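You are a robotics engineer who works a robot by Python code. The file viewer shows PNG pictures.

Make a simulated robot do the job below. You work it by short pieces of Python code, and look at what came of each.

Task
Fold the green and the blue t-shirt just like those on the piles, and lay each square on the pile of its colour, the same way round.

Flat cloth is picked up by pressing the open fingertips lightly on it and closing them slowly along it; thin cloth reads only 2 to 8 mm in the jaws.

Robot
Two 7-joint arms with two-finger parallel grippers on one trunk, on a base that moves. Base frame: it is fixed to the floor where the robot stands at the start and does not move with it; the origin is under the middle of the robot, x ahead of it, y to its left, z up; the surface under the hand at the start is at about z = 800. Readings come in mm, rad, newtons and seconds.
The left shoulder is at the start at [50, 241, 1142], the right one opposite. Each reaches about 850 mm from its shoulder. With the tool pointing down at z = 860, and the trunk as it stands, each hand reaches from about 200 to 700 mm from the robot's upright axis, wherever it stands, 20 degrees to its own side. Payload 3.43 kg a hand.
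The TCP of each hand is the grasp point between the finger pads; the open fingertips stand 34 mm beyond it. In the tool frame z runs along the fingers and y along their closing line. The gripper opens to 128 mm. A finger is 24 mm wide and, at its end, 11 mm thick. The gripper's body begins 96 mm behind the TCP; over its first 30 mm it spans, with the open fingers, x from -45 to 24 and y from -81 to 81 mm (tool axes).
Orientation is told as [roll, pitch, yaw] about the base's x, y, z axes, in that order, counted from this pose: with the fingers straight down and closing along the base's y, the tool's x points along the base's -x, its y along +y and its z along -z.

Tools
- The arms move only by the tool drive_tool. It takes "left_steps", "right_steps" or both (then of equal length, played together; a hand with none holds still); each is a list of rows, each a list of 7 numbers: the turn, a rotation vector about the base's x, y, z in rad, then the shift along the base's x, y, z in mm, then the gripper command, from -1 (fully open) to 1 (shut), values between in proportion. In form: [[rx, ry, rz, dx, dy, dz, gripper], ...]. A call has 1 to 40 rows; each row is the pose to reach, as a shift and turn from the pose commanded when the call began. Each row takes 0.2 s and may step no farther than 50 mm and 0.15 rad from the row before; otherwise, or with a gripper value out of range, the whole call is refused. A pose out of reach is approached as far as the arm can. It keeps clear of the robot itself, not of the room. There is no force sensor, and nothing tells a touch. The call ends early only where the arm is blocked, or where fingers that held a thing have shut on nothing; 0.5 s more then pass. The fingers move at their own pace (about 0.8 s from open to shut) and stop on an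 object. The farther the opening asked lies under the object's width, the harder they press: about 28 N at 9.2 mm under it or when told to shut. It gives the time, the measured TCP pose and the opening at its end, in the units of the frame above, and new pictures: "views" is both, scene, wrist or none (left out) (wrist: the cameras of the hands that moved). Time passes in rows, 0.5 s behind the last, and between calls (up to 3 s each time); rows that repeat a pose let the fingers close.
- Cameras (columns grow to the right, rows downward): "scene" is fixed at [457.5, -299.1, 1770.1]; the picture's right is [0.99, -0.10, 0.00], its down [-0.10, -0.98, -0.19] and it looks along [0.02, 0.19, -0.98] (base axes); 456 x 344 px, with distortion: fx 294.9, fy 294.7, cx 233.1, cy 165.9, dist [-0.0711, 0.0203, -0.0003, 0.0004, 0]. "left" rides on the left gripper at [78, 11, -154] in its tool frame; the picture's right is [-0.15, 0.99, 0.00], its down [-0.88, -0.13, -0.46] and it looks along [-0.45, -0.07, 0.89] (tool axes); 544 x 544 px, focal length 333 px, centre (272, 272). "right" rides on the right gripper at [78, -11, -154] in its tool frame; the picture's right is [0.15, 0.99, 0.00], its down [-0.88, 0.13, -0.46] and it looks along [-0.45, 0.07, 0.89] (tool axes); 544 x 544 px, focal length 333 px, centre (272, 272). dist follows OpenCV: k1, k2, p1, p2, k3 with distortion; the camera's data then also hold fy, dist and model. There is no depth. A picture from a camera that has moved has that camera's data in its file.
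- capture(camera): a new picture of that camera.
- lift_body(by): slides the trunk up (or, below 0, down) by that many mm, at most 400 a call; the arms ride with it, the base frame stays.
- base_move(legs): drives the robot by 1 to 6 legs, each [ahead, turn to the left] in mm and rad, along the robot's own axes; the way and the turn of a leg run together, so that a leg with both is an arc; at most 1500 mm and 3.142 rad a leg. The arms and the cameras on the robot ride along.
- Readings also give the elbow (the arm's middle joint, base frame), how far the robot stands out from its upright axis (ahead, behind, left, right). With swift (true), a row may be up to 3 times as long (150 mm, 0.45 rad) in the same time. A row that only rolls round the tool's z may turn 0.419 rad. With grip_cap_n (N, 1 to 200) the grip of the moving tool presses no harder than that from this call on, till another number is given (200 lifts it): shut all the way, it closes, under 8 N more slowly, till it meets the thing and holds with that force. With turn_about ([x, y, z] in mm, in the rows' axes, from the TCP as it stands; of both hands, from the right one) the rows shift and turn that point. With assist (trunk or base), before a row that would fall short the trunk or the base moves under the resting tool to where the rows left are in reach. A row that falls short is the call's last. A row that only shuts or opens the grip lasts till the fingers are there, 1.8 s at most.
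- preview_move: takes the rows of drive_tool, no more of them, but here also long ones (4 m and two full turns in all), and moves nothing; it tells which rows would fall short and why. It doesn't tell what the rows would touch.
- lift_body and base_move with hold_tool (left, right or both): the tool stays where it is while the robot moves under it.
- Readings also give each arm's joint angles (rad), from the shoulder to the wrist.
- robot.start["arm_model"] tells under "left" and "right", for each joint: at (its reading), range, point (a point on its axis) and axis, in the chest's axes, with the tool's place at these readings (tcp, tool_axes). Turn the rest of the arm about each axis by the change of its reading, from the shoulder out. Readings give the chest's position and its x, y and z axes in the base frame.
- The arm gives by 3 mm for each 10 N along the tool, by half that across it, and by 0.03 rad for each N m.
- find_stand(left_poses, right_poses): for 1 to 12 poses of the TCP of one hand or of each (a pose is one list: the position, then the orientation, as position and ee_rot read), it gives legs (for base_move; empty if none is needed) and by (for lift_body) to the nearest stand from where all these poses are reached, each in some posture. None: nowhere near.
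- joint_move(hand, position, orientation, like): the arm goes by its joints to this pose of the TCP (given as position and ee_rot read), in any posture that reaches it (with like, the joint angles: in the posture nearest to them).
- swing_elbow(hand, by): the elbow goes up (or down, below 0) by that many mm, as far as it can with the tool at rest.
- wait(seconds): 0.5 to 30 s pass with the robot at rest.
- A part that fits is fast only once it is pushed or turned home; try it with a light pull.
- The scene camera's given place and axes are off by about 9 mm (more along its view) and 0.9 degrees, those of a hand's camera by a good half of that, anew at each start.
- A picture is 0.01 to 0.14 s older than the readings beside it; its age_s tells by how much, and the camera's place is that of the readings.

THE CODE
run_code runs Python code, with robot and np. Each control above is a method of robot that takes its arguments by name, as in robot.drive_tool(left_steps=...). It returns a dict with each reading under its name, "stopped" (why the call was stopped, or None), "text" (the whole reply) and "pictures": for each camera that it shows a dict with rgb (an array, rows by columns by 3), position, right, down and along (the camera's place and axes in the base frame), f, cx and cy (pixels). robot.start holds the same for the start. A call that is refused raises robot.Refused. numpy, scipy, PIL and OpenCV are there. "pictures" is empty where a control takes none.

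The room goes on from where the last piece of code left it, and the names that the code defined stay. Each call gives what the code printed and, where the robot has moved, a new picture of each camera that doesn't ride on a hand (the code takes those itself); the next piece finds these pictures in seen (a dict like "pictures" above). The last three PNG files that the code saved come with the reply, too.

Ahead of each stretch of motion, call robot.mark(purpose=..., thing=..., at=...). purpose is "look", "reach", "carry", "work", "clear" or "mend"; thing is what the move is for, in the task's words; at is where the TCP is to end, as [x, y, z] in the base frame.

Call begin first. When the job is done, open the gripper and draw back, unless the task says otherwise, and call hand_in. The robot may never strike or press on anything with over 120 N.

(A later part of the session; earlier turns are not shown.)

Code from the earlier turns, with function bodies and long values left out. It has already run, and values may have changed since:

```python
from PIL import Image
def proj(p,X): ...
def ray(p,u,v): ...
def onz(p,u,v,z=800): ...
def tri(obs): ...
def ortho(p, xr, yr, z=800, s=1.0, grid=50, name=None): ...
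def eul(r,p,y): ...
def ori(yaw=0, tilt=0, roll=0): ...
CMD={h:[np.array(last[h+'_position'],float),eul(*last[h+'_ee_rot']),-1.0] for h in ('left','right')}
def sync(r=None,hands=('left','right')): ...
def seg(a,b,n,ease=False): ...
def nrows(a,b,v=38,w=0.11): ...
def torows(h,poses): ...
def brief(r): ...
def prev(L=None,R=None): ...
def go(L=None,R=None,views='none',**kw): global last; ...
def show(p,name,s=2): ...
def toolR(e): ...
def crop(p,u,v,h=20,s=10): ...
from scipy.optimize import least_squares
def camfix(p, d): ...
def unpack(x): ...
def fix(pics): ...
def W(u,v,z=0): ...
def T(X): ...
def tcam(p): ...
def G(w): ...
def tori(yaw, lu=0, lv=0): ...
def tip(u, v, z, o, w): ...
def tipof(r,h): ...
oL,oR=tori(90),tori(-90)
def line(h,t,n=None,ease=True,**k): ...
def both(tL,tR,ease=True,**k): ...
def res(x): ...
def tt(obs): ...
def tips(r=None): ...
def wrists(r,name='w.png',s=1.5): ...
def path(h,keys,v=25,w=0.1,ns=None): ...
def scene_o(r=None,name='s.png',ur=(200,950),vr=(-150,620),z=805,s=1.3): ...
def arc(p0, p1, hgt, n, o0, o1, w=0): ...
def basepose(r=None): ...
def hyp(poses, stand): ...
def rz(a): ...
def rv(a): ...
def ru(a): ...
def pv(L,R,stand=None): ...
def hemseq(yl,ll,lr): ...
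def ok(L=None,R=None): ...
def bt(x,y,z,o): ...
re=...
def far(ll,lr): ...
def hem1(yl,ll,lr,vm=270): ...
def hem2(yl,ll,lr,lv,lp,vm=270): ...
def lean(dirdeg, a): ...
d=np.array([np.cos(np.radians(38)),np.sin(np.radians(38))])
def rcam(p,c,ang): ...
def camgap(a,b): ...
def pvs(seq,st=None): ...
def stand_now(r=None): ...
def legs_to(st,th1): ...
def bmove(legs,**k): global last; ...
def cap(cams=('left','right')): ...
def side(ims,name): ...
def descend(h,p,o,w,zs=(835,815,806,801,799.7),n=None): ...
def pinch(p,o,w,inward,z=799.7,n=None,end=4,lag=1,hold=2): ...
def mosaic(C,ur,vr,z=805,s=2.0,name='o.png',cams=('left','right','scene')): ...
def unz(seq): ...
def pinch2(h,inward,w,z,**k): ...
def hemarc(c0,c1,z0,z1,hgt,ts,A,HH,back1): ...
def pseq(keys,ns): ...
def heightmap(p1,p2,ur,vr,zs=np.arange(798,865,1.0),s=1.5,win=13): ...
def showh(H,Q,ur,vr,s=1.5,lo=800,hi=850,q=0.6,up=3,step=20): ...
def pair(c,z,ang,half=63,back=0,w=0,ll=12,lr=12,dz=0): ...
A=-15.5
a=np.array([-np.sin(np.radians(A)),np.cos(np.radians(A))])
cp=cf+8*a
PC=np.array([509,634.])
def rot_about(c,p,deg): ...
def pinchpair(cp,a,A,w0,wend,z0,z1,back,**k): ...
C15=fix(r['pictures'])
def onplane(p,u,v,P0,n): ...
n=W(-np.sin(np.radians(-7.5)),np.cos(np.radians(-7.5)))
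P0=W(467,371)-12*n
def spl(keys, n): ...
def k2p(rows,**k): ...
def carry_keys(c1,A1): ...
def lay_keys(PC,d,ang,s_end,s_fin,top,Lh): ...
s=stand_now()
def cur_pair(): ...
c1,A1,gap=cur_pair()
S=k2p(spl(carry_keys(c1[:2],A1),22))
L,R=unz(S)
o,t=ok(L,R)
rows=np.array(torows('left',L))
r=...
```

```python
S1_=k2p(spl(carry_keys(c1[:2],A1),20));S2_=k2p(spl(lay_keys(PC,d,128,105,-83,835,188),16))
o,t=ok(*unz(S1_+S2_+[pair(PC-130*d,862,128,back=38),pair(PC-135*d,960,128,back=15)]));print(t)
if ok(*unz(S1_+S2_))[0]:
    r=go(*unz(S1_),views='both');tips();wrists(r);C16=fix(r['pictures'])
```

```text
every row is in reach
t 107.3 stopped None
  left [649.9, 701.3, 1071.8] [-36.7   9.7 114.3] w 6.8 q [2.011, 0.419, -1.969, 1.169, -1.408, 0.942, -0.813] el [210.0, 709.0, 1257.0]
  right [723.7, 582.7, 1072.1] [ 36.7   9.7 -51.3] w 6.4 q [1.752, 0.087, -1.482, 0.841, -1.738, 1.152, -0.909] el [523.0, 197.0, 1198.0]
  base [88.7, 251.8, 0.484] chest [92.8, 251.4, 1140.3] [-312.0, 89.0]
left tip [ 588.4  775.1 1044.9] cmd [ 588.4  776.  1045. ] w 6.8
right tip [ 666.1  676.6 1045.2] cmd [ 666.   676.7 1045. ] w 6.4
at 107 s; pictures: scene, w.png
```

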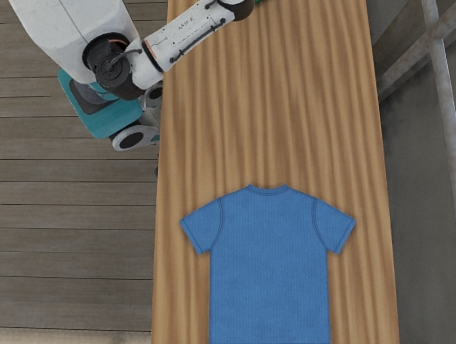

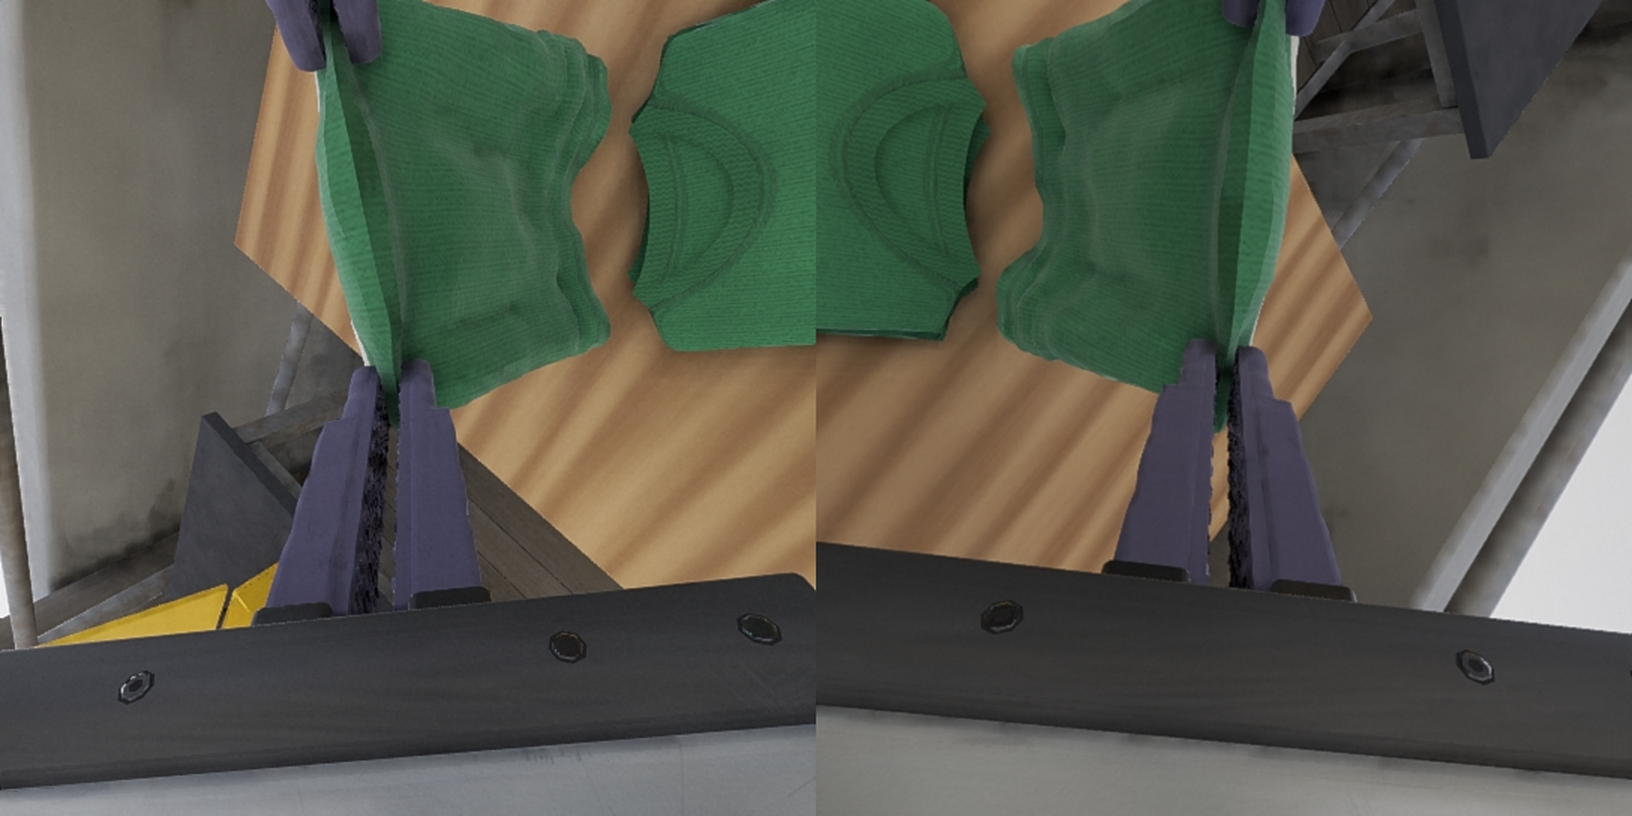

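```python
def PF(X,PC=PC,ang=38):
    t=T(X);q=rot_about(np.zeros(2),t[:2]-PC,-ang);return np.r_[q,t[2]].round(1)
def t2(C,p,q,sc=1.5,**k):
    X,e=tri([(C['left'],p[0]/sc,p[1]/sc),(C['right'],(q[0]-544*sc)/sc,q[1]/sc)]);return PF(X,**k),np.round(np.abs(e).max(),1)
print('hem left corner',t2(C16,(606,343),(1022,47)))
print('hem right corner',t2(C16,(601,57),(1003,338)))
print('hem mid',t2(C16,(571,190),(1042,200)))
print('pile collar tips',t2(C16,(634,297),(975,82)),t2(C16,(632,122),(978,280)))
print('pile shoulder',t2(C16,(666,42),(947,330)))
Image.fromarray(np.hstack([crop(C16['left'],390,135,130,3),crop(C16['right'],150,135,130,3)])).save('z.png')
```

```text
hem left corner (array([127. ,  80.8, 848.6]), np.float64(1.0))
hem right corner (array([121.9, -88.7, 849.1]), np.float64(0.3))
hem mid (array([109.1,  -7.4, 949.4]), np.float64(1.5))
pile collar tips (array([ 99.1,  49.2, 875.9]), np.float64(2.3)) (array([112.5, -55.1, 821.8]), np.float64(0.2))
pile shoulder (array([ 89.8, -86.5, 840.8]), np.float64(1.5))
at 107 s; pictures: z.png
```

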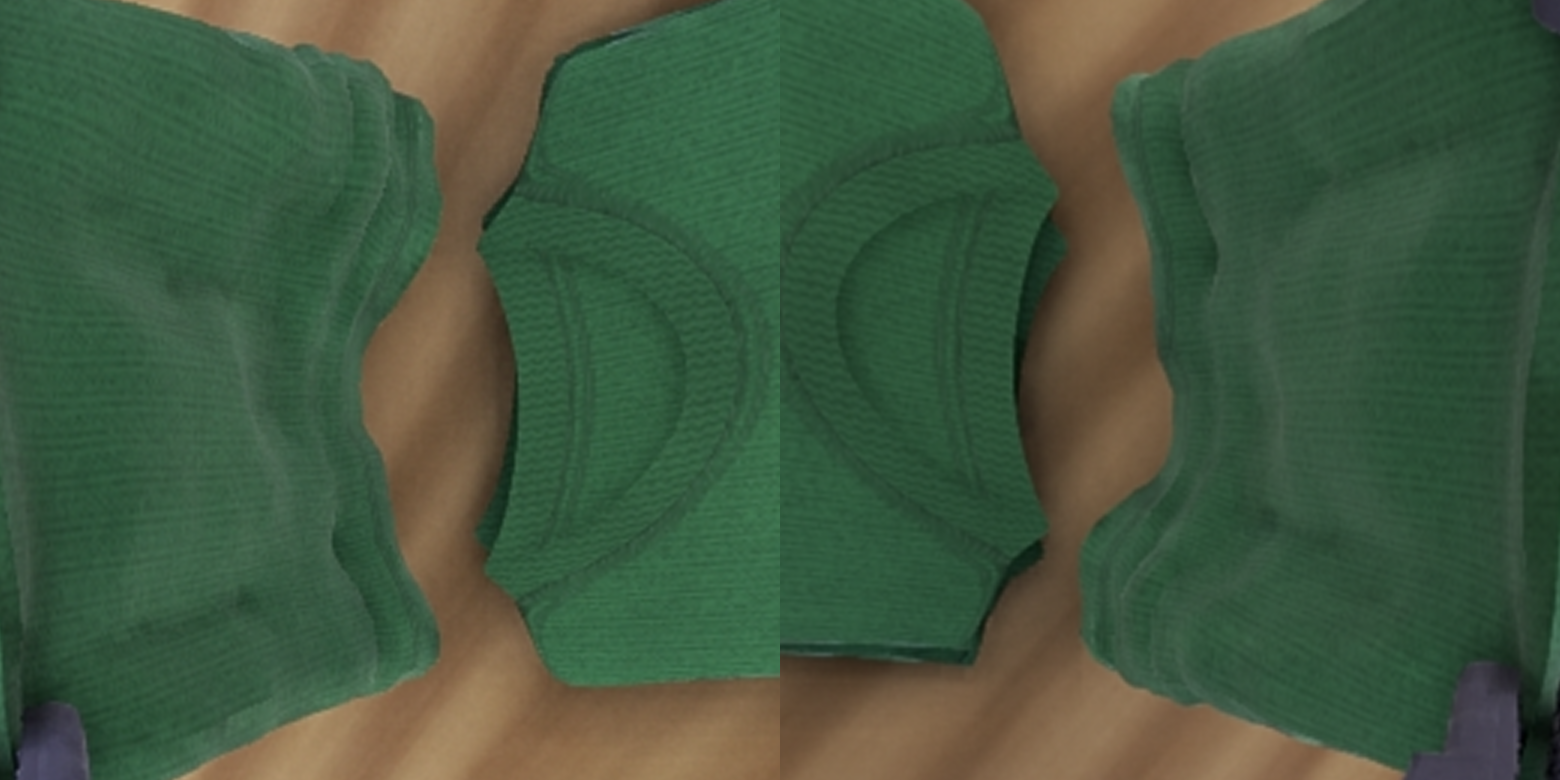

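```python
keys=lay_keys(PC,d,128,105,-84,835,193);keys[0][2]=1045
S2_=k2p(spl(keys,20))
print([PF((x[0][0]+x[1][0])/2-(x[0][1].apply([0,0,34])+x[1][1].apply([0,0,34]))/2)[[0,2]] for x in S2_])
o,t=ok(*unz(S2_));print(t)
if o:
    r=go(*unz(S2_[:12]),views='both');tips();wrists(r);C17=fix(r['pictures'])
```

```text
[array([ 149.1, 1030.9]), array([ 146.4, 1019.4]), array([ 140.2, 1017.7]), array([ 124.7, 1017.5]), array([ 105. , 1017.2]), array([  88.2, 1014.6]), array([  71.3, 1006.4]), array([ 54.6, 995.9]), array([ 38.2, 985.4]), array([ 22.4, 973.2]), array([  7.3, 960.5]), array([ -7.3, 947.6]), array([-21.2, 934.6]), array([-33.9, 921.5]), array([-45.4, 908.7]), array([-55.5, 896.2]), array([-64.4, 884.3]), array([-72. , 873.2]), array([-78.6, 863. ]), array([-84., 854.])]
every row is in reach
t 113.2 stopped None
  left [514.3, 618.1, 973.6] [-40.8   9.2 113.6] w 6.8 q [2.121, 0.665, -2.185, 2.054, -2.075, 0.859, 0.052] el [138.0, 750.0, 1263.0]
  right [588.2, 499.3, 973.4] [ 40.9   9.  -50.7] w 6.4 q [1.653, 0.461, -1.634, 1.859, -2.168, 1.176, -0.168] el [558.0, 88.0, 1162.0]
  base [88.7, 251.8, 0.484] chest [92.8, 251.4, 1139.9] [-312.0, 89.0]
left tip [464.3 678.6 948.2] cmd [464.5 679.1 947.6] w 6.8
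right tip [542.2 579.9 948. ] cmd [542.  579.9 947.6] w 6.4
at 113 s; pictures: scene, w.png
```

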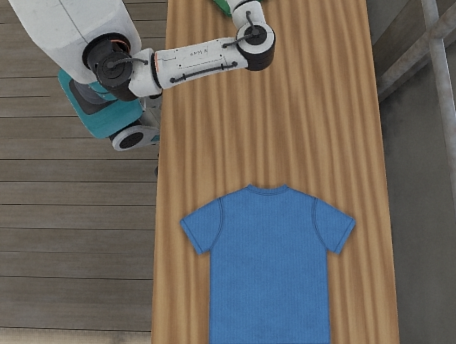

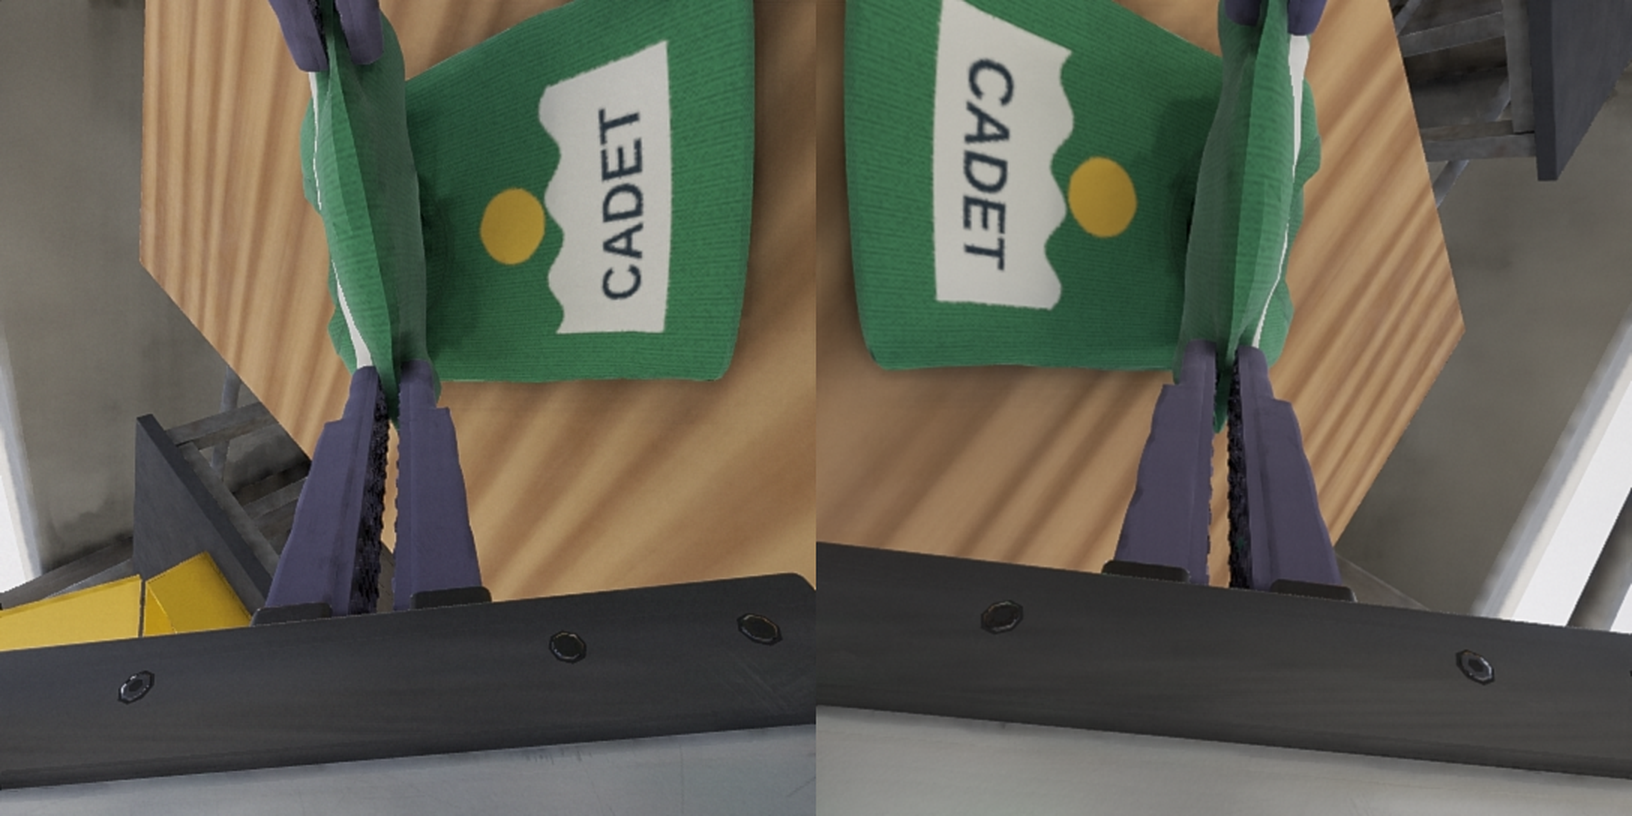

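```python
r=go(*unz(S2_[12:]),views='both');tips();wrists(r);C18=fix(r['pictures'])
side([ortho(rcam(C18[k],PC,38),(-150,150),(-130,130),z=852,s=2.5)[0] for k in ('left','right')],'o.png')
```

```text
t 115.5 stopped None
  left [447.0, 576.6, 877.1] [-48.8   8.1 112.4] w 7.2 q [1.752, 0.688, -2.218, 2.337, -2.803, 1.185, 0.496] el [158.0, 767.0, 1173.0]
  right [519.6, 457.1, 876.8] [ 48.7   8.1 -49.5] w 6.4 q [1.431, 0.49, -1.833, 2.162, -2.744, 1.292, 0.213] el [556.0, 78.0, 1096.0]
  base [88.8, 251.8, 0.484] chest [92.8, 251.4, 1140.2] [-312.0, 89.0]
left tip [404.6 631.9 854.9] cmd [404.  631.9 854. ] w 7.2
right tip [481.2 532.4 854.6] cmd [481.6 532.6 854. ] w 6.4
at 116 s; pictures: scene, w.png, o.png
```

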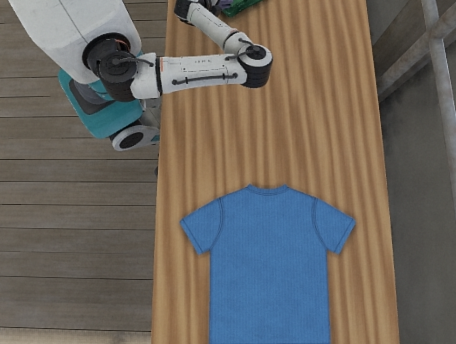

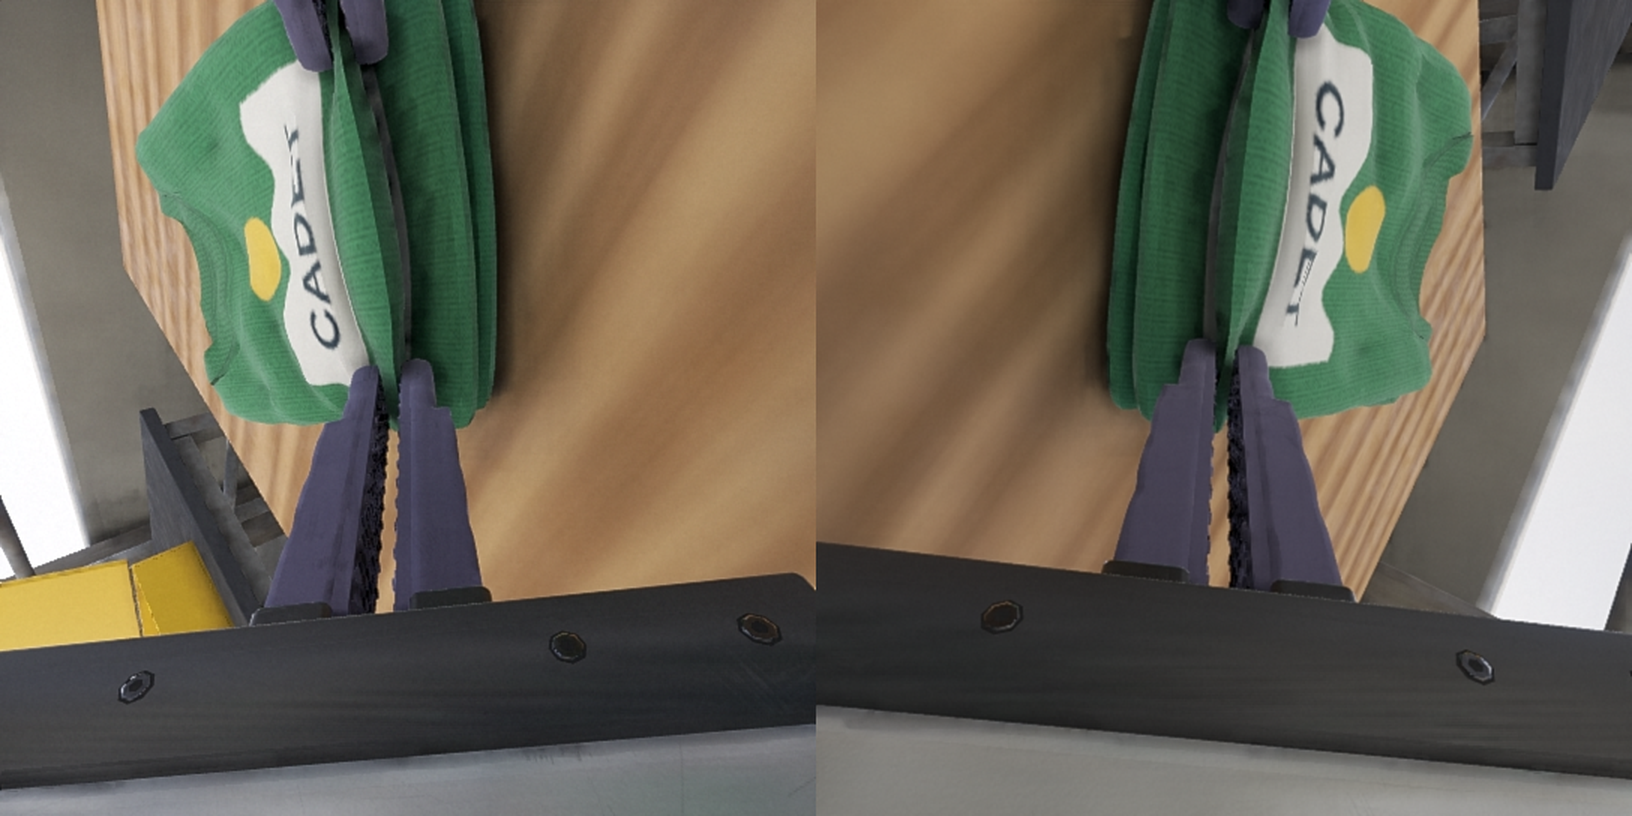

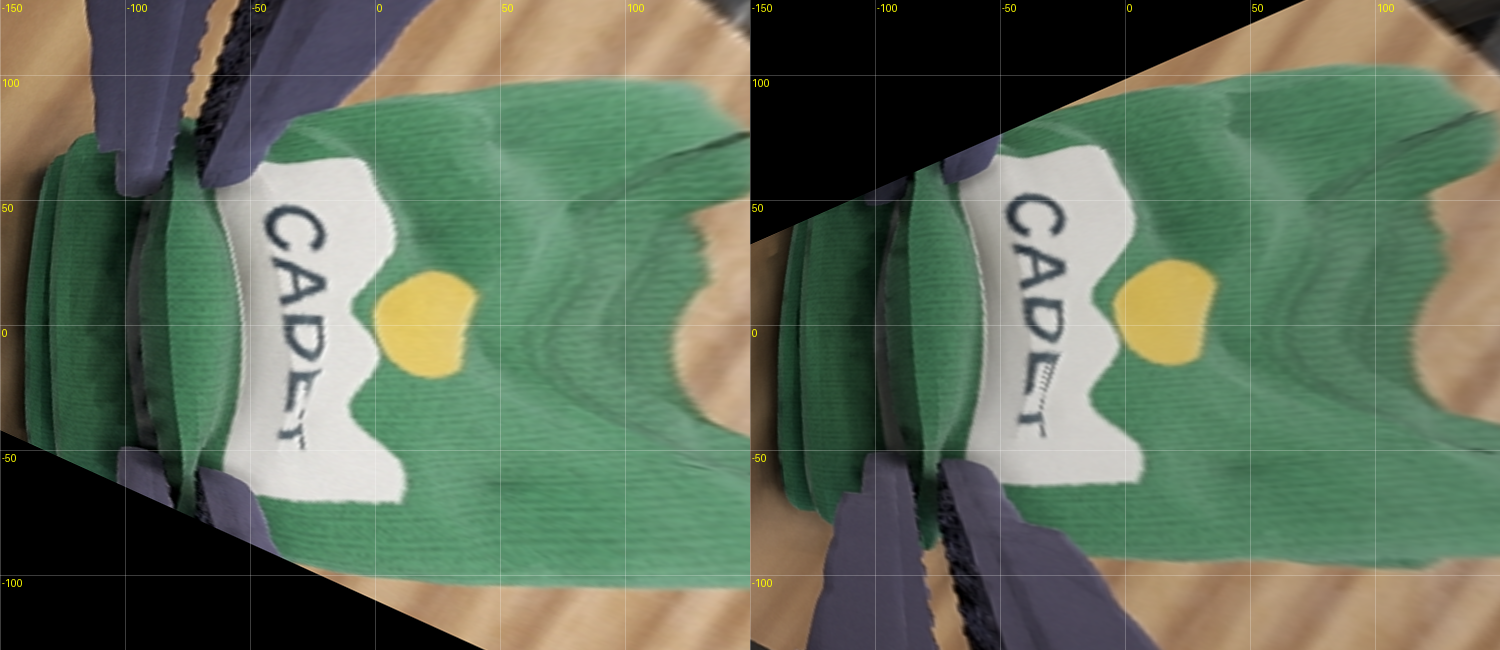

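```python
print('dot',t2(C18,(263,258),(1365,229)))
print('print top corners',t2(C18,(240,103),(1333,360)),t2(C18,(310,384),(1370,57)))
print('collar L',t2(C18,(205,358),(1470,140)),'collar R',t2(C18,(162,194),(1428,335)))
def hm_pile(C,PCc,ang,ur=(-150,150),vr=(-120,120),zs=np.arange(798,900,1.0),s=1.3,lo=820,hi=890):
    global tcam
    old=tcam
    a,b=rcam(C['left'],PCc,ang),rcam(C['right'],PCc,ang)
    tcam=lambda p:p
    try: H,Q=heightmap(a,b,ur,vr,zs=zs,s=s)
    finally: tcam=old
    return showh(H,Q,ur,vr,s=s,lo=lo,hi=hi)
hm_pile(C18,PC,38).save('h.png')
```

```text
dot (array([ -5.9,   2.4, 863.2]), np.float64(0.3))
print top corners (array([-26.4, -57.3, 870.1]), np.float64(1.4)) (array([-32.8,  62.4, 864.5]), np.float64(0.8))
collar L (array([ 18.9,  45.7, 892.7]), np.float64(0.2)) collar R (array([ 78. , -44.5, 876.7]), np.float64(0.3))
at 116 s; pictures: h.png
```

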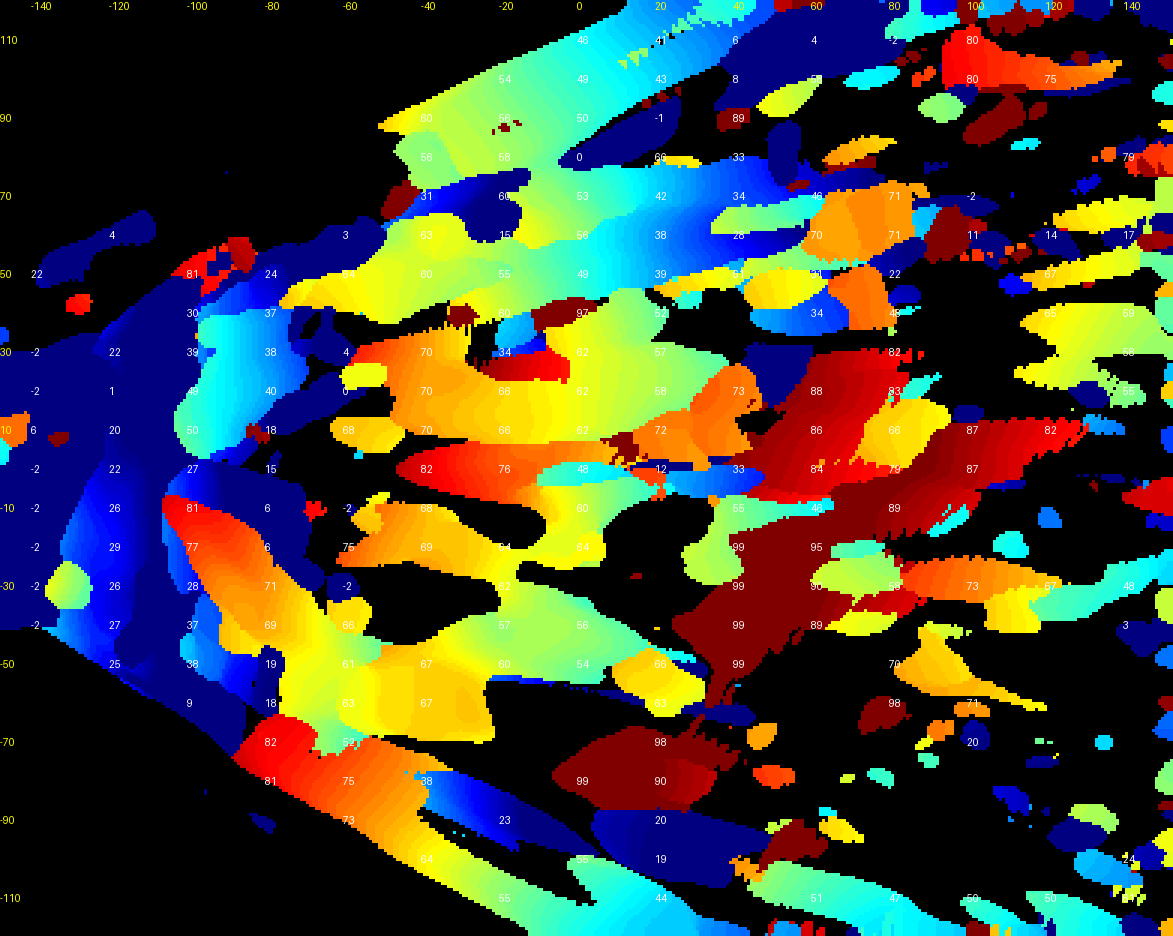

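```python
robot.mark(purpose='clear',thing='folded green t-shirt on its pile',at=list(pair(PC-110*d,990,128,back=12)[0][0]))
def pp(s_,z,b,w,ang=128): return pair(PC+s_*d,z,ang,back=b,w=w)
L,R=pseq([pp(-79,860,48,22),pp(-74,868,46,42),pp(-95,869,43,42),pp(-128,872,37,42),pp(-130,930,25,50),pp(-100,990,12,60)],[2,2,2,2,3,3])
o,t=ok(L,R);print(t)
if o:
    r=go(L,R,views='both');tips();wrists(r);C19=fix(r['pictures'])
    side([ortho(rcam(C19[k],PC,38),(-150,150),(-130,130),z=860,s=2.5)[0] for k in ('left','right')],'o.png')
```

```text
every row is in reach
t 119.0 stopped None
  left [448.1, 577.0, 1023.2] [-12.3  11.9 119. ] w 60.0 q [2.149, 0.702, -1.929, 1.899, -1.26, 1.194, -0.405] el [126.0, 752.0, 1271.0]
  right [521.7, 457.9, 1022.5] [ 12.4  11.8 -55.7] w 60.4 q [1.742, 0.421, -1.442, 1.707, -1.515, 1.475, -0.356] el [553.0, 99.0, 1193.0]
  base [88.7, 251.7, 0.484] chest [92.6, 251.2, 1140.7] [-312.0, 89.0]
left tip [391.6 621.5 990.7] cmd [391.4 622.1 990. ] w 60.0
right tip [469.1 522.6 990. ] cmd [469.  522.8 990. ] w 60.4
at 119 s; pictures: scene, w.png, o.png
```

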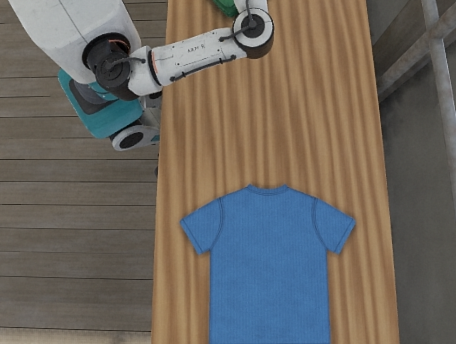

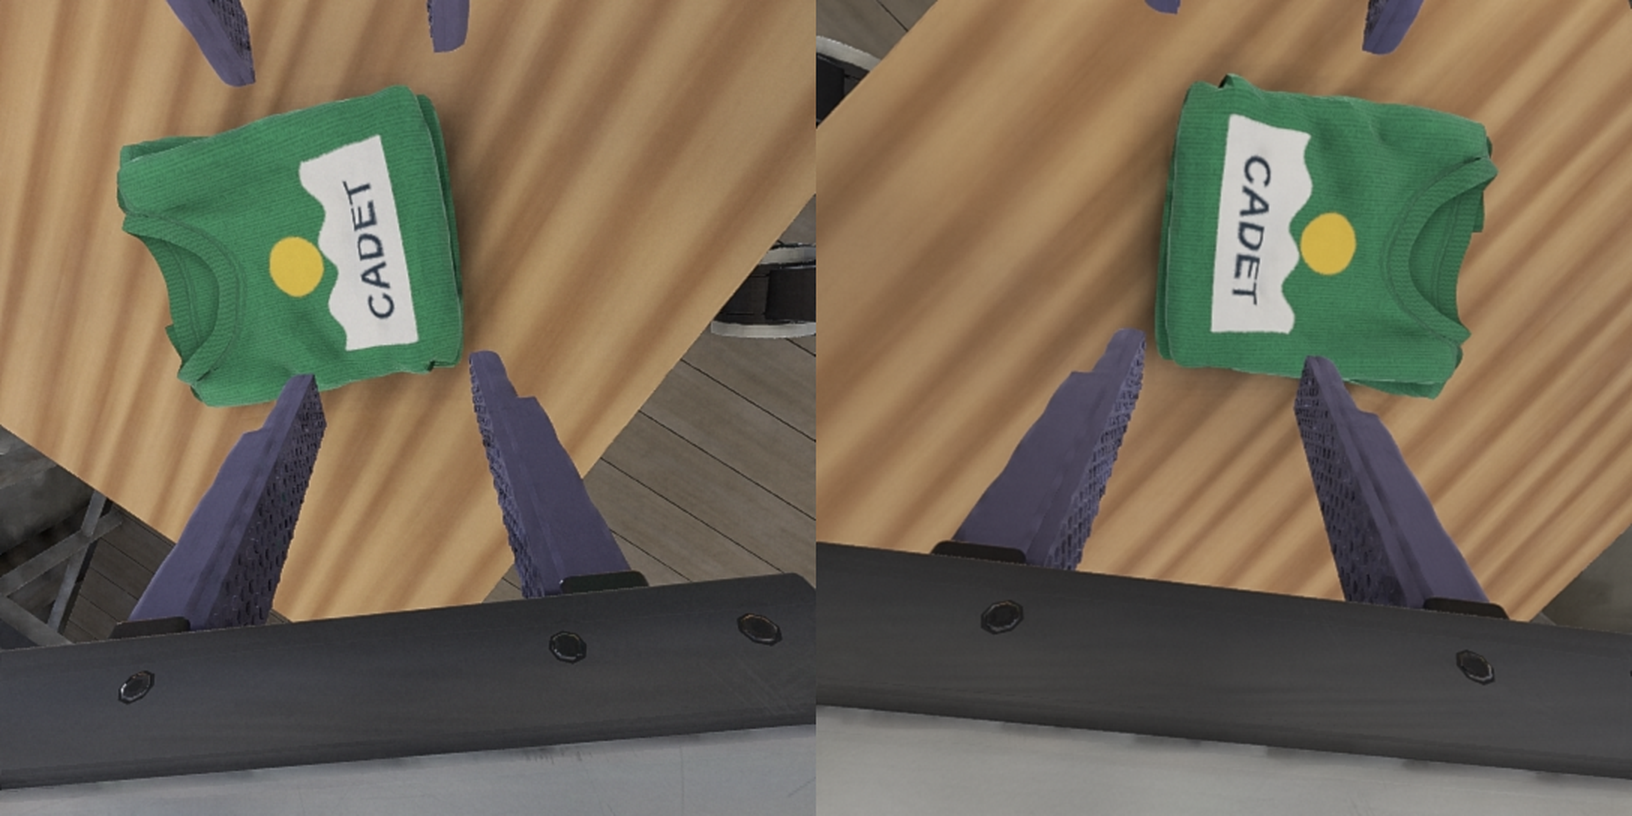

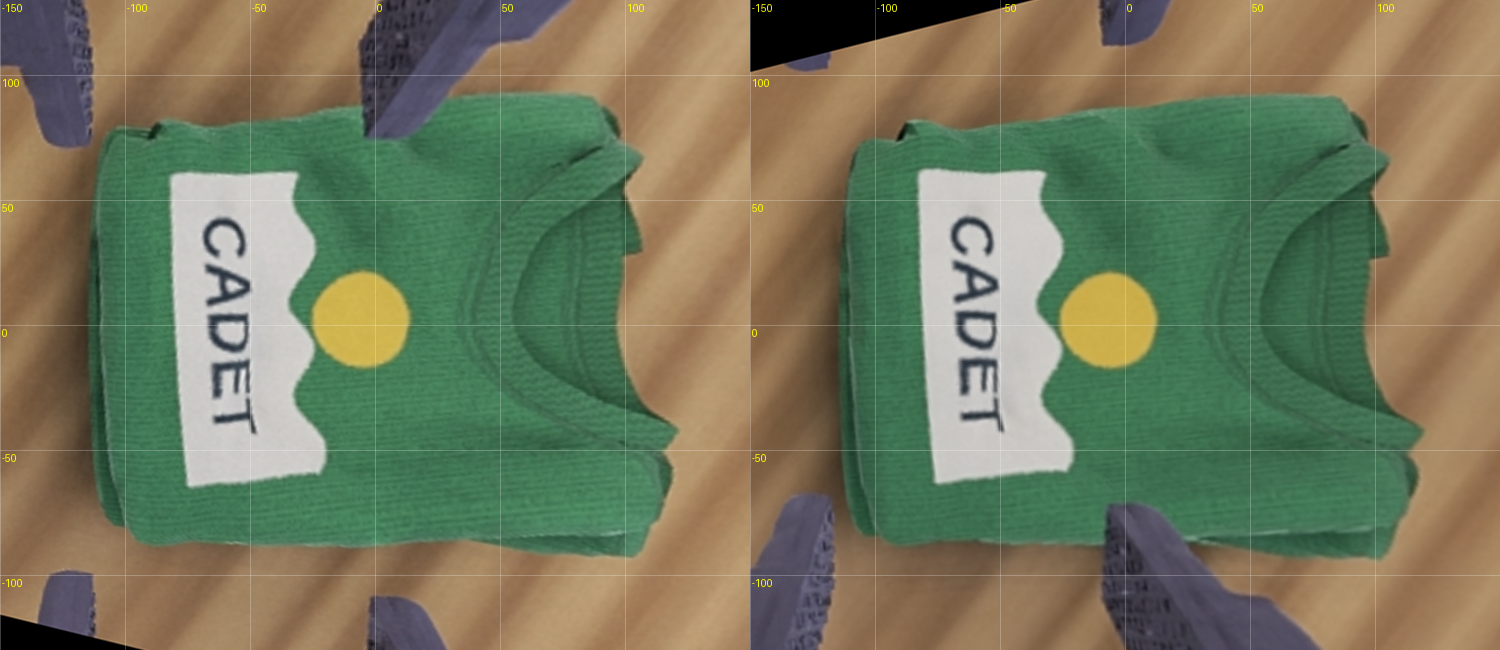

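```python
hm_pile(C19,PC,38,s=1.3,lo=830,hi=890).save('h.png')
print('dot',t2(C19,(296,266),(1328,243)))
print('collar L',t2(C19,(177,378),(1498,171)),'collar R',t2(C19,(122,227),(1472,334)))
print('print',t2(C19,(380,135),(1212,331)),t2(C19,(418,341),(1231,115)),t2(C19,(347,350),(1311,135)))
Image.fromarray(np.hstack([crop(C19['left'],195,165,130,3),crop(C19['right'],340,160,130,3)])).save('z.png')
```

```text
dot (array([ -7. ,   2.2, 860.9]), np.float64(0.2))
collar L (array([111.7,  69. , 853.7]), np.float64(0.5)) collar R (array([116.8, -42. , 864.4]), np.float64(0.3))
print (array([-76.7, -62.6, 865.1]), np.float64(0.5)) (array([-82.9,  60.3, 864.1]), np.float64(0.2)) (array([-30.9,  61.7, 858.2]), np.float64(0.5))
at 119 s; pictures: h.png, z.png
```

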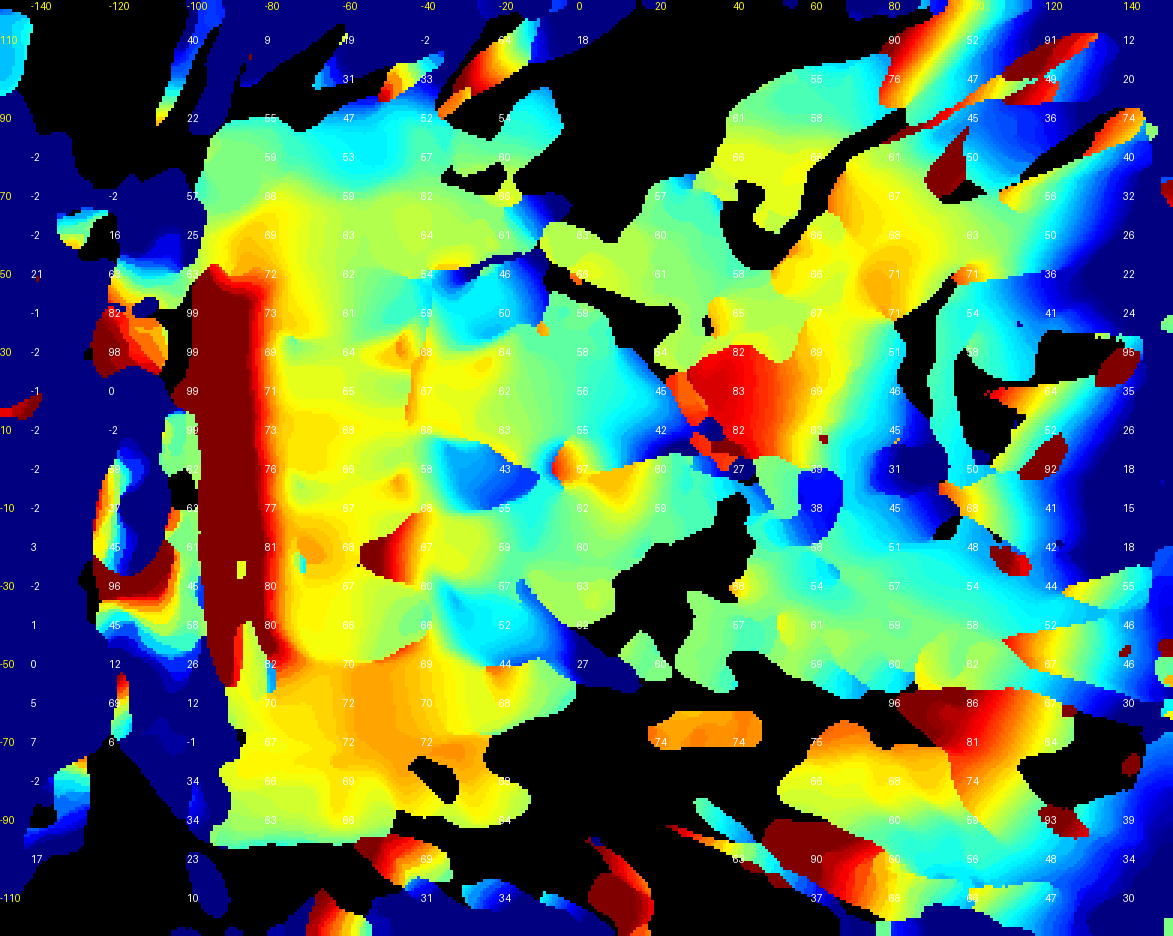

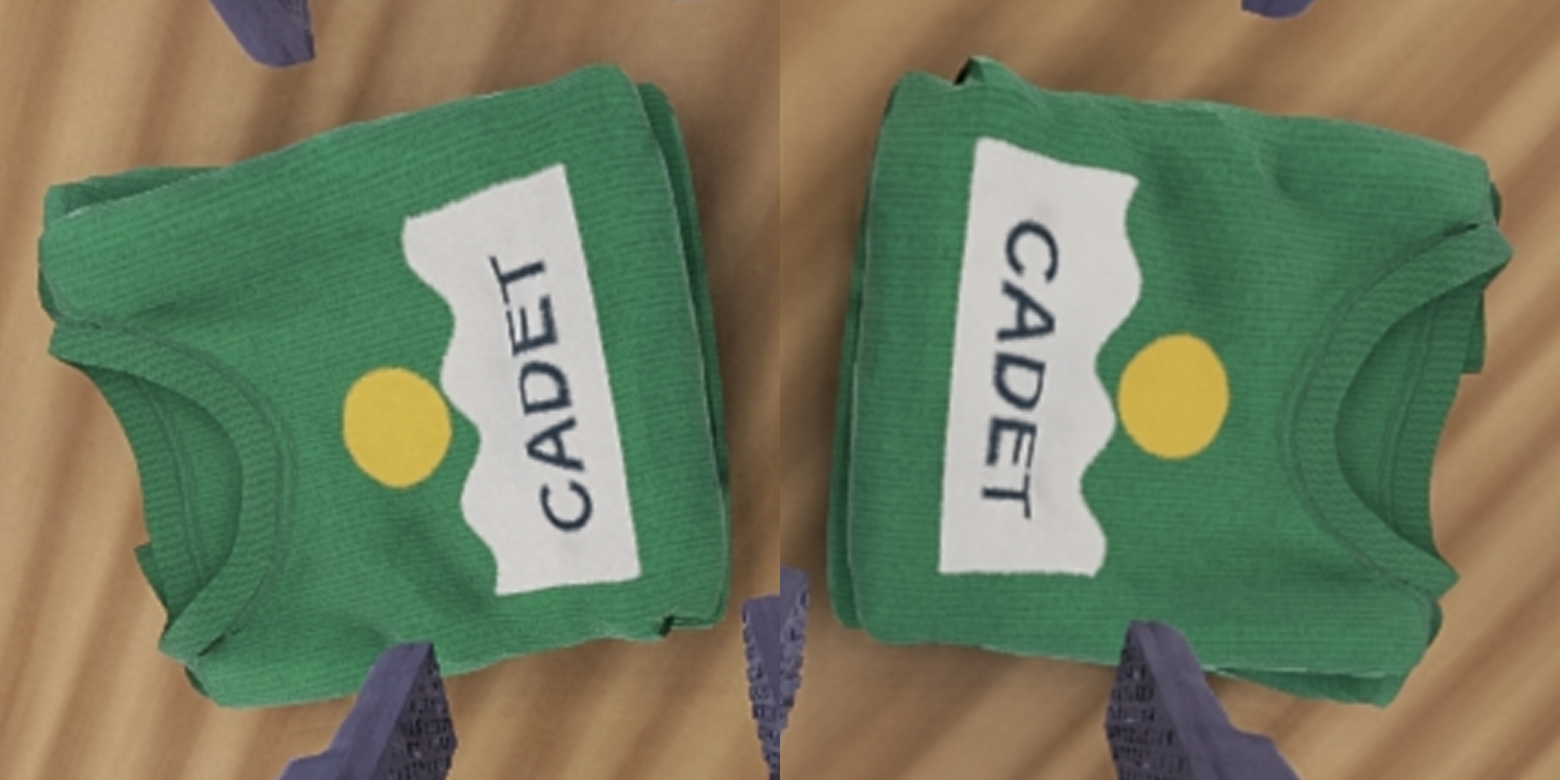

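```python
BC=np.array([535,-790.]);BA=2;db=np.array([np.cos(np.radians(BA)),np.sin(np.radians(BA))])
def okh(L,R,st):
    o,t=ok(hyp(L,st),hyp(R,st));return 'ok' if o else re.sub(r'; (another|no clear|the last|with assist)[^\n]*','',t).replace('\n',' | ')
def near1(): return [tip(356,-240,880,oL,44),tip(356,-240,800,oL,44),tip(232,-240,828,oL,0),tip(270,-240,895,oL,0),tip(363,-240,925,tori(90,12),0)],[tip(449,-598,880,oR,44),tip(449,-598,800,oR,44),tip(324,-598,816,oR,0),tip(335,-598,830,oR,0),tip(363,-598,842,tori(-90,17),0)]
def near2far():
    L=[tip(363,-240,925,tori(90,12),0),tip(488,-240,820,tori(90,35),0),tip(490,-240,820,oL,76),tip(600,-240,812,oL,76),tip(710,-240,850,oL,44),tip(710,-240,800,oL,44),tip(557,-240,925,oL,0),tip(430,-240,828,tori(90,-20),0),tip(430,-240,820,oL,76),tip(340,-240,817,oL,50)]
    R=[tip(363,-598,842,tori(-90,17),0),tip(402,-598,818,tori(-90,35),0),tip(402,-598,820,oR,60),tip(470,-598,812,oR,60),tip(626,-598,850,oR,44),tip(626,-598,800,oR,44),tip(557,-598,850,oR,0),tip(504,-598,818,tori(-90,-35),0),tip(504,-598,820,oR,60),tip(440,-598,850,oR,50)]
    return L,R
HK=dict(half=75,ll=8,lr=11)
def hemA(vm): return unz([pair((460,-560),880,0,**HK),pair((460,-587),802,0,**HK),pair((460,-520),920,0,**HK),pair((460,vm),970,0,**HK)])
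def hemB(vm): return unz([pair((460,vm),970,0,**HK),pair((460,-200),836,0,back=20,**HK),pair((460,-200),830,0,**HK),pair((460,-100),822,0,**HK),pair((460,-250),900,0,**HK),pair((460,-345),808,0,half=72,back=-8),pair((460,-300),1080,0,half=72)])
def layB(): 
    S=[pair((470,-600),1085,10,half=72),pair((580,-720),1085,55,half=72,back=15)]+k2p(lay_keys(BC,db,92,118,-95,837,217),half=72)+[pair(BC-135*db,872,92,half=72,back=35)]
    return unz(S)
for v0 in (-450,-480):
    print('== v',v0)
    print('near1',okh(*near1(),(-50,v0,4)))
    for hd in (-6,-12): print('far',hd,okh(*near2far(),(58,v0,hd)),'| hemA',okh(*hemA(-390),(58,v0,hd)))
    for hd in (20,28): print('hemB',hd,okh(*hemB(-390),(58,v0,hd)))
    for hd in (-16,-23,-30): print('lay',hd,okh(*layB(),(58,v0,hd)))
```

```text
== v -450
near1 ok
far -6 left hand would fall short: row 8, 10 (row 8: joint 4 at its end (1 is at the shoulder); short by 15.0 mm and 0.035 rad | hemA ok
far -12 left hand would fall short: row 8, 9, 10 (row 8: joint 4 at its end (1 is at the shoulder); short by 36.0 mm and 0.07 rad | hemA ok
hemB 20 left hand would fall short: row 6, 7 (row 6: the arm would meet the robot's body; short by 9.0 mm and 0.017 rad | right hand would fall short: row 2, 3, 4, 5, 7 (row 2: the arm would meet the robot's body; short by 56.0 mm and 0.105 rad
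hemB 28 left hand would fall short: row 1, 2, 3, 5, 6, 7 (row 1: the arm would meet the robot's body; short by 43.0 mm and 0.297 rad | right hand would fall short: row 2, 3, 4, 5 (row 2: the arm would meet the other arm; short by 64.0 mm and 0.105 rad
lay -16 left hand would fall short: row 9, 10 (row 9: the arm would meet the robot's body; short by 68.0 mm and 0.052 rad
lay -23 left hand would fall short: row 9 (row 9: the arm would meet the robot's body; short by 17.0 mm and 0.017 rad
lay -30 right hand would fall short: row 3, 4 (row 3: the arm is stretched; short by 19.0 mm and 0.087 rad
== v -480
near1 ok
far -6 left hand would fall short: row 8, 10 (row 8: joint 4 at its end (1 is at the shoulder); short by 16.0 mm and 0.035 rad | hemA ok
far -12 left hand would fall short: row 8, 9, 10 (row 8: joint 4 at its end (1 is at the shoulder); short by 36.0 mm and 0.07 rad | hemA ok
hemB 20 right hand would fall short: row 2, 3, 4, 5, 7 (row 2: the arm would meet the robot's body; short by 82.0 mm and 0.14 rad
hemB 28 left hand would fall short: row 1, 2, 3, 4, 6, 7 (row 1: the arm would meet the robot's body; short by 28.0 mm and 0.227 rad | right hand would fall short: row 2, 3, 4, 7 (row 2: the arm would meet the other arm; short by 90.0 mm and 0.14 rad
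lay -16 left hand would fall short: row 9 (row 9: the arm would meet the robot's body; short by 46.0 mm and 0.035 rad
lay -23 ok
lay -30 right hand would fall short: row 3 (row 3: the arm is stretched; short by 7.0 mm and 0.017 rad
at 119 s; pictures: scene
```

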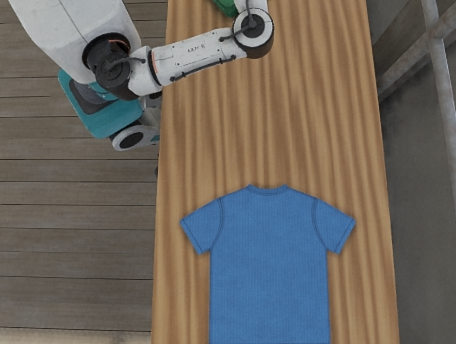

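```python
U0=450  # centre line of the blue shirt after the draw
def near1(): return [tip(356,-240,880,oL,44),tip(356,-240,800,oL,44),tip(U0-228,-240,828,oL,0),tip(U0-190,-240,895,oL,0),tip(U0-97,-240,925,tori(90,12),0)],[tip(449,-598,880,oR,44),tip(449,-598,800,oR,44),tip(U0-136,-598,816,oR,0),tip(U0-125,-598,830,oR,0),tip(U0-97,-598,842,tori(-90,17),0)]
def near2far():
    o=U0-460
    L=[tip(363+o,-240,925,tori(90,12),0),tip(488+o,-240,820,tori(90,35),0),tip(490+o,-240,820,oL,76),tip(600+o,-240,812,oL,76),tip(710+o,-240,850,oL,44),tip(710+o,-240,800,oL,44),tip(557+o,-240,925,oL,0),tip(430+o,-240,828,tori(90,-14),0),tip(430+o,-240,820,oL,76),tip(350+o,-240,817,oL,44)]
    R=[tip(363+o,-598,842,tori(-90,17),0),tip(402+o,-598,818,tori(-90,35),0),tip(402+o,-598,820,oR,60),tip(470+o,-598,812,oR,60),tip(626+o,-598,850,oR,44),tip(626+o,-598,800,oR,44),tip(557+o,-598,850,oR,0),tip(504+o,-598,818,tori(-90,-35),0),tip(504+o,-598,820,oR,60),tip(440+o,-598,850,oR,50)]
    return L,R
HK=dict(half=76,ll=8,lr=10)
def hemA(vm): return unz([pair((U0,-560),880,0,**HK),pair((U0,-587),802,0,**HK),pair((U0,-520),920,0,**HK),pair((U0,vm),970,0,**HK)])
def hemB(vm): return unz([pair((U0,vm),970,0,**HK),pair((U0,-195),836,0,back=16,**HK),pair((U0,-200),830,0,**HK),pair((U0,-100),822,0,**HK),pair((U0,-250),900,0,**HK),pair((U0,-345),808,0,half=72,back=-5,ll=9,lr=11),pair((U0,-270),1080,0,half=72,ll=9,lr=11)])
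for v0 in (-330,-355):
    print('== v',v0)
    print('near1',okh(*near1(),(-50,v0+10,0)))
    for hd in (-14,-18): print('far',hd,okh(*near2far(),(58,v0,hd)),'| hemA',okh(*hemA(-310),(58,v0,hd)))
    for hd in (11,14,17): print('hemB',hd,okh(*hemB(-310),(58,v0,hd)))
for st in [(40,-560,-10),(50,-540,-20),(30,-600,-10)]: print('lay',st,okh(*layB(),st))
```

```text
== v -330
near1 ok
far -14 left hand would fall short: row 10 (row 10: joint 4 at its end (1 is at the shoulder); short by 6.0 mm and 0.0 rad | hemA left hand would fall short: row 1, 2, 3 (row 1: the arm would meet the robot's body; short by 5.0 mm and 0.035 rad
far -18 left hand would fall short: row 8, 10 (row 8: joint 4 at its end (1 is at the shoulder); short by 12.0 mm and 0.017 rad | hemA left hand would fall short: row 2 (row 2: the arm would meet the robot's body; short by 26.0 mm and 0.0 rad
hemB 11 left hand would fall short: row 6 (row 6: the arm would meet the robot's body; short by 7.0 mm and 0.0 rad | right hand would fall short: row 4 (row 4: the arm would meet the robot's body; short by 11.0 mm and 0.0 rad
hemB 14 left hand would fall short: row 6, 7 (row 6: the arm would meet the robot's body; short by 34.0 mm and 0.017 rad
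hemB 17 left hand would fall short: row 6, 7 (row 6: the arm would meet the robot's body; short by 56.0 mm and 0.035 rad
== v -355
near1 ok
far -14 left hand would fall short: row 8, 10 (row 8: joint 4 at its end (1 is at the shoulder); short by 8.0 mm and 0.017 rad | hemA left hand would fall short: row 2 (row 2: the arm would meet the robot's body; short by 31.0 mm and 0.0 rad
far -18 left hand would fall short: row 8, 9, 10 (row 8: joint 4 at its end (1 is at the shoulder); short by 27.0 mm and 0.035 rad | hemA ok
hemB 11 right hand would fall short: row 2, 4 (row 2: the arm would meet the robot's body; short by 19.0 mm and 0.035 rad
hemB 14 left hand would fall short: row 6 (row 6: the arm would meet the robot's body; short by 7.0 mm and 0.0 rad | right hand would fall short: row 4 (row 4: the arm would meet the robot's body; short by 17.0 mm and 0.0 rad
hemB 17 left hand would fall short: row 6, 7 (row 6: the arm would meet the robot's body; short by 34.0 mm and 0.017 rad
lay (40, -560, -10) ok
lay (50, -540, -20) ok
lay (30, -600, -10) ok
at 119 s; pictures: scene
```

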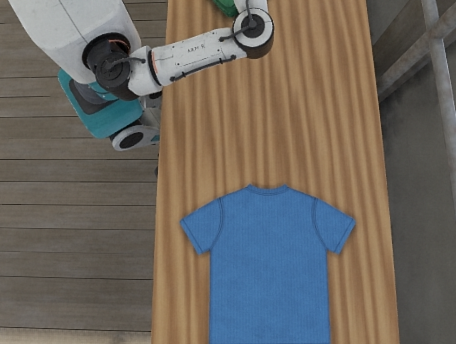

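```python
def sim(s,legs):
    u,v,h=s[0],s[1],np.radians(s[2])
    for a_,t_ in legs:
        c=a_ if abs(t_)<1e-9 else a_*np.sin(t_/2)/(t_/2)
        u+=c*np.cos(h+t_/2);v+=c*np.sin(h+t_/2);h+=t_
    return np.array([u,v,np.degrees(h)])
s=stand_now();tgt=np.array([-50,-320,0.])
def mk(x): return [[float(x[0]),float(np.radians(-10-s[2]))],[60.,float(np.radians(-80))],[float(x[1]),0.],[80.,float(np.radians(90+tgt[2]))]]
x=least_squares(lambda x:(sim(s,mk(x))-tgt)[:2],[-200,450]).x;legs=mk(x);print(legs,[sim(s,legs[:i]).round() for i in range(1,5)])
robot.mark(purpose='reach',thing='blue t-shirt, near sleeve and hem corner',at=list(tip(356,-240,800,oL,44)[0]))
r=bmove(legs);tips();C20=cap(('left','right','scene'))
mosaic(C20,(280,920),(-720,-80),z=804,s=1.2,cams=('left','right'))
```

```text
[[-206.29825662672118, -0.769080388937703], [60.0, -1.3962634015954636], [444.74631901552067, 0.0], [80.0, 1.5707963267948966]] [array([-136.,  218.,  -10.]), array([-101.,  176.,  -90.]), array([-101., -269.,  -90.]), array([ -50., -320.,    0.])]
t 131.1 stopped None
  left [405.2, -230.9, 1022.2] [-12.3  11.9  86.1] w 60.0 q [2.159, 0.7, -1.948, 1.902, -1.257, 1.178, -0.407] el [228.0, 90.0, 1274.0]
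  right [401.6, -371.2, 1022.1] [ 12.5  11.8 -88.7] w 60.4 q [1.738, 0.421, -1.442, 1.71, -1.52, 1.473, -0.351] el [233.1, -690.0, 1193.0]
  base [-69.1, -308.7, -0.086] chest [-70.5, -311.2, 1141.5] [-313.0, 88.0]
stand [ -34.6 -314.4    1.4]
left tip [ 435.7 -191.3  989.7] cmd [ 435.7 -191.3  989.7] w 60.0
right tip [ 446.5 -316.9  989.6] cmd [ 446.5 -316.9  989.6] w 60.4
at 131 s; pictures: scene, o.png
```

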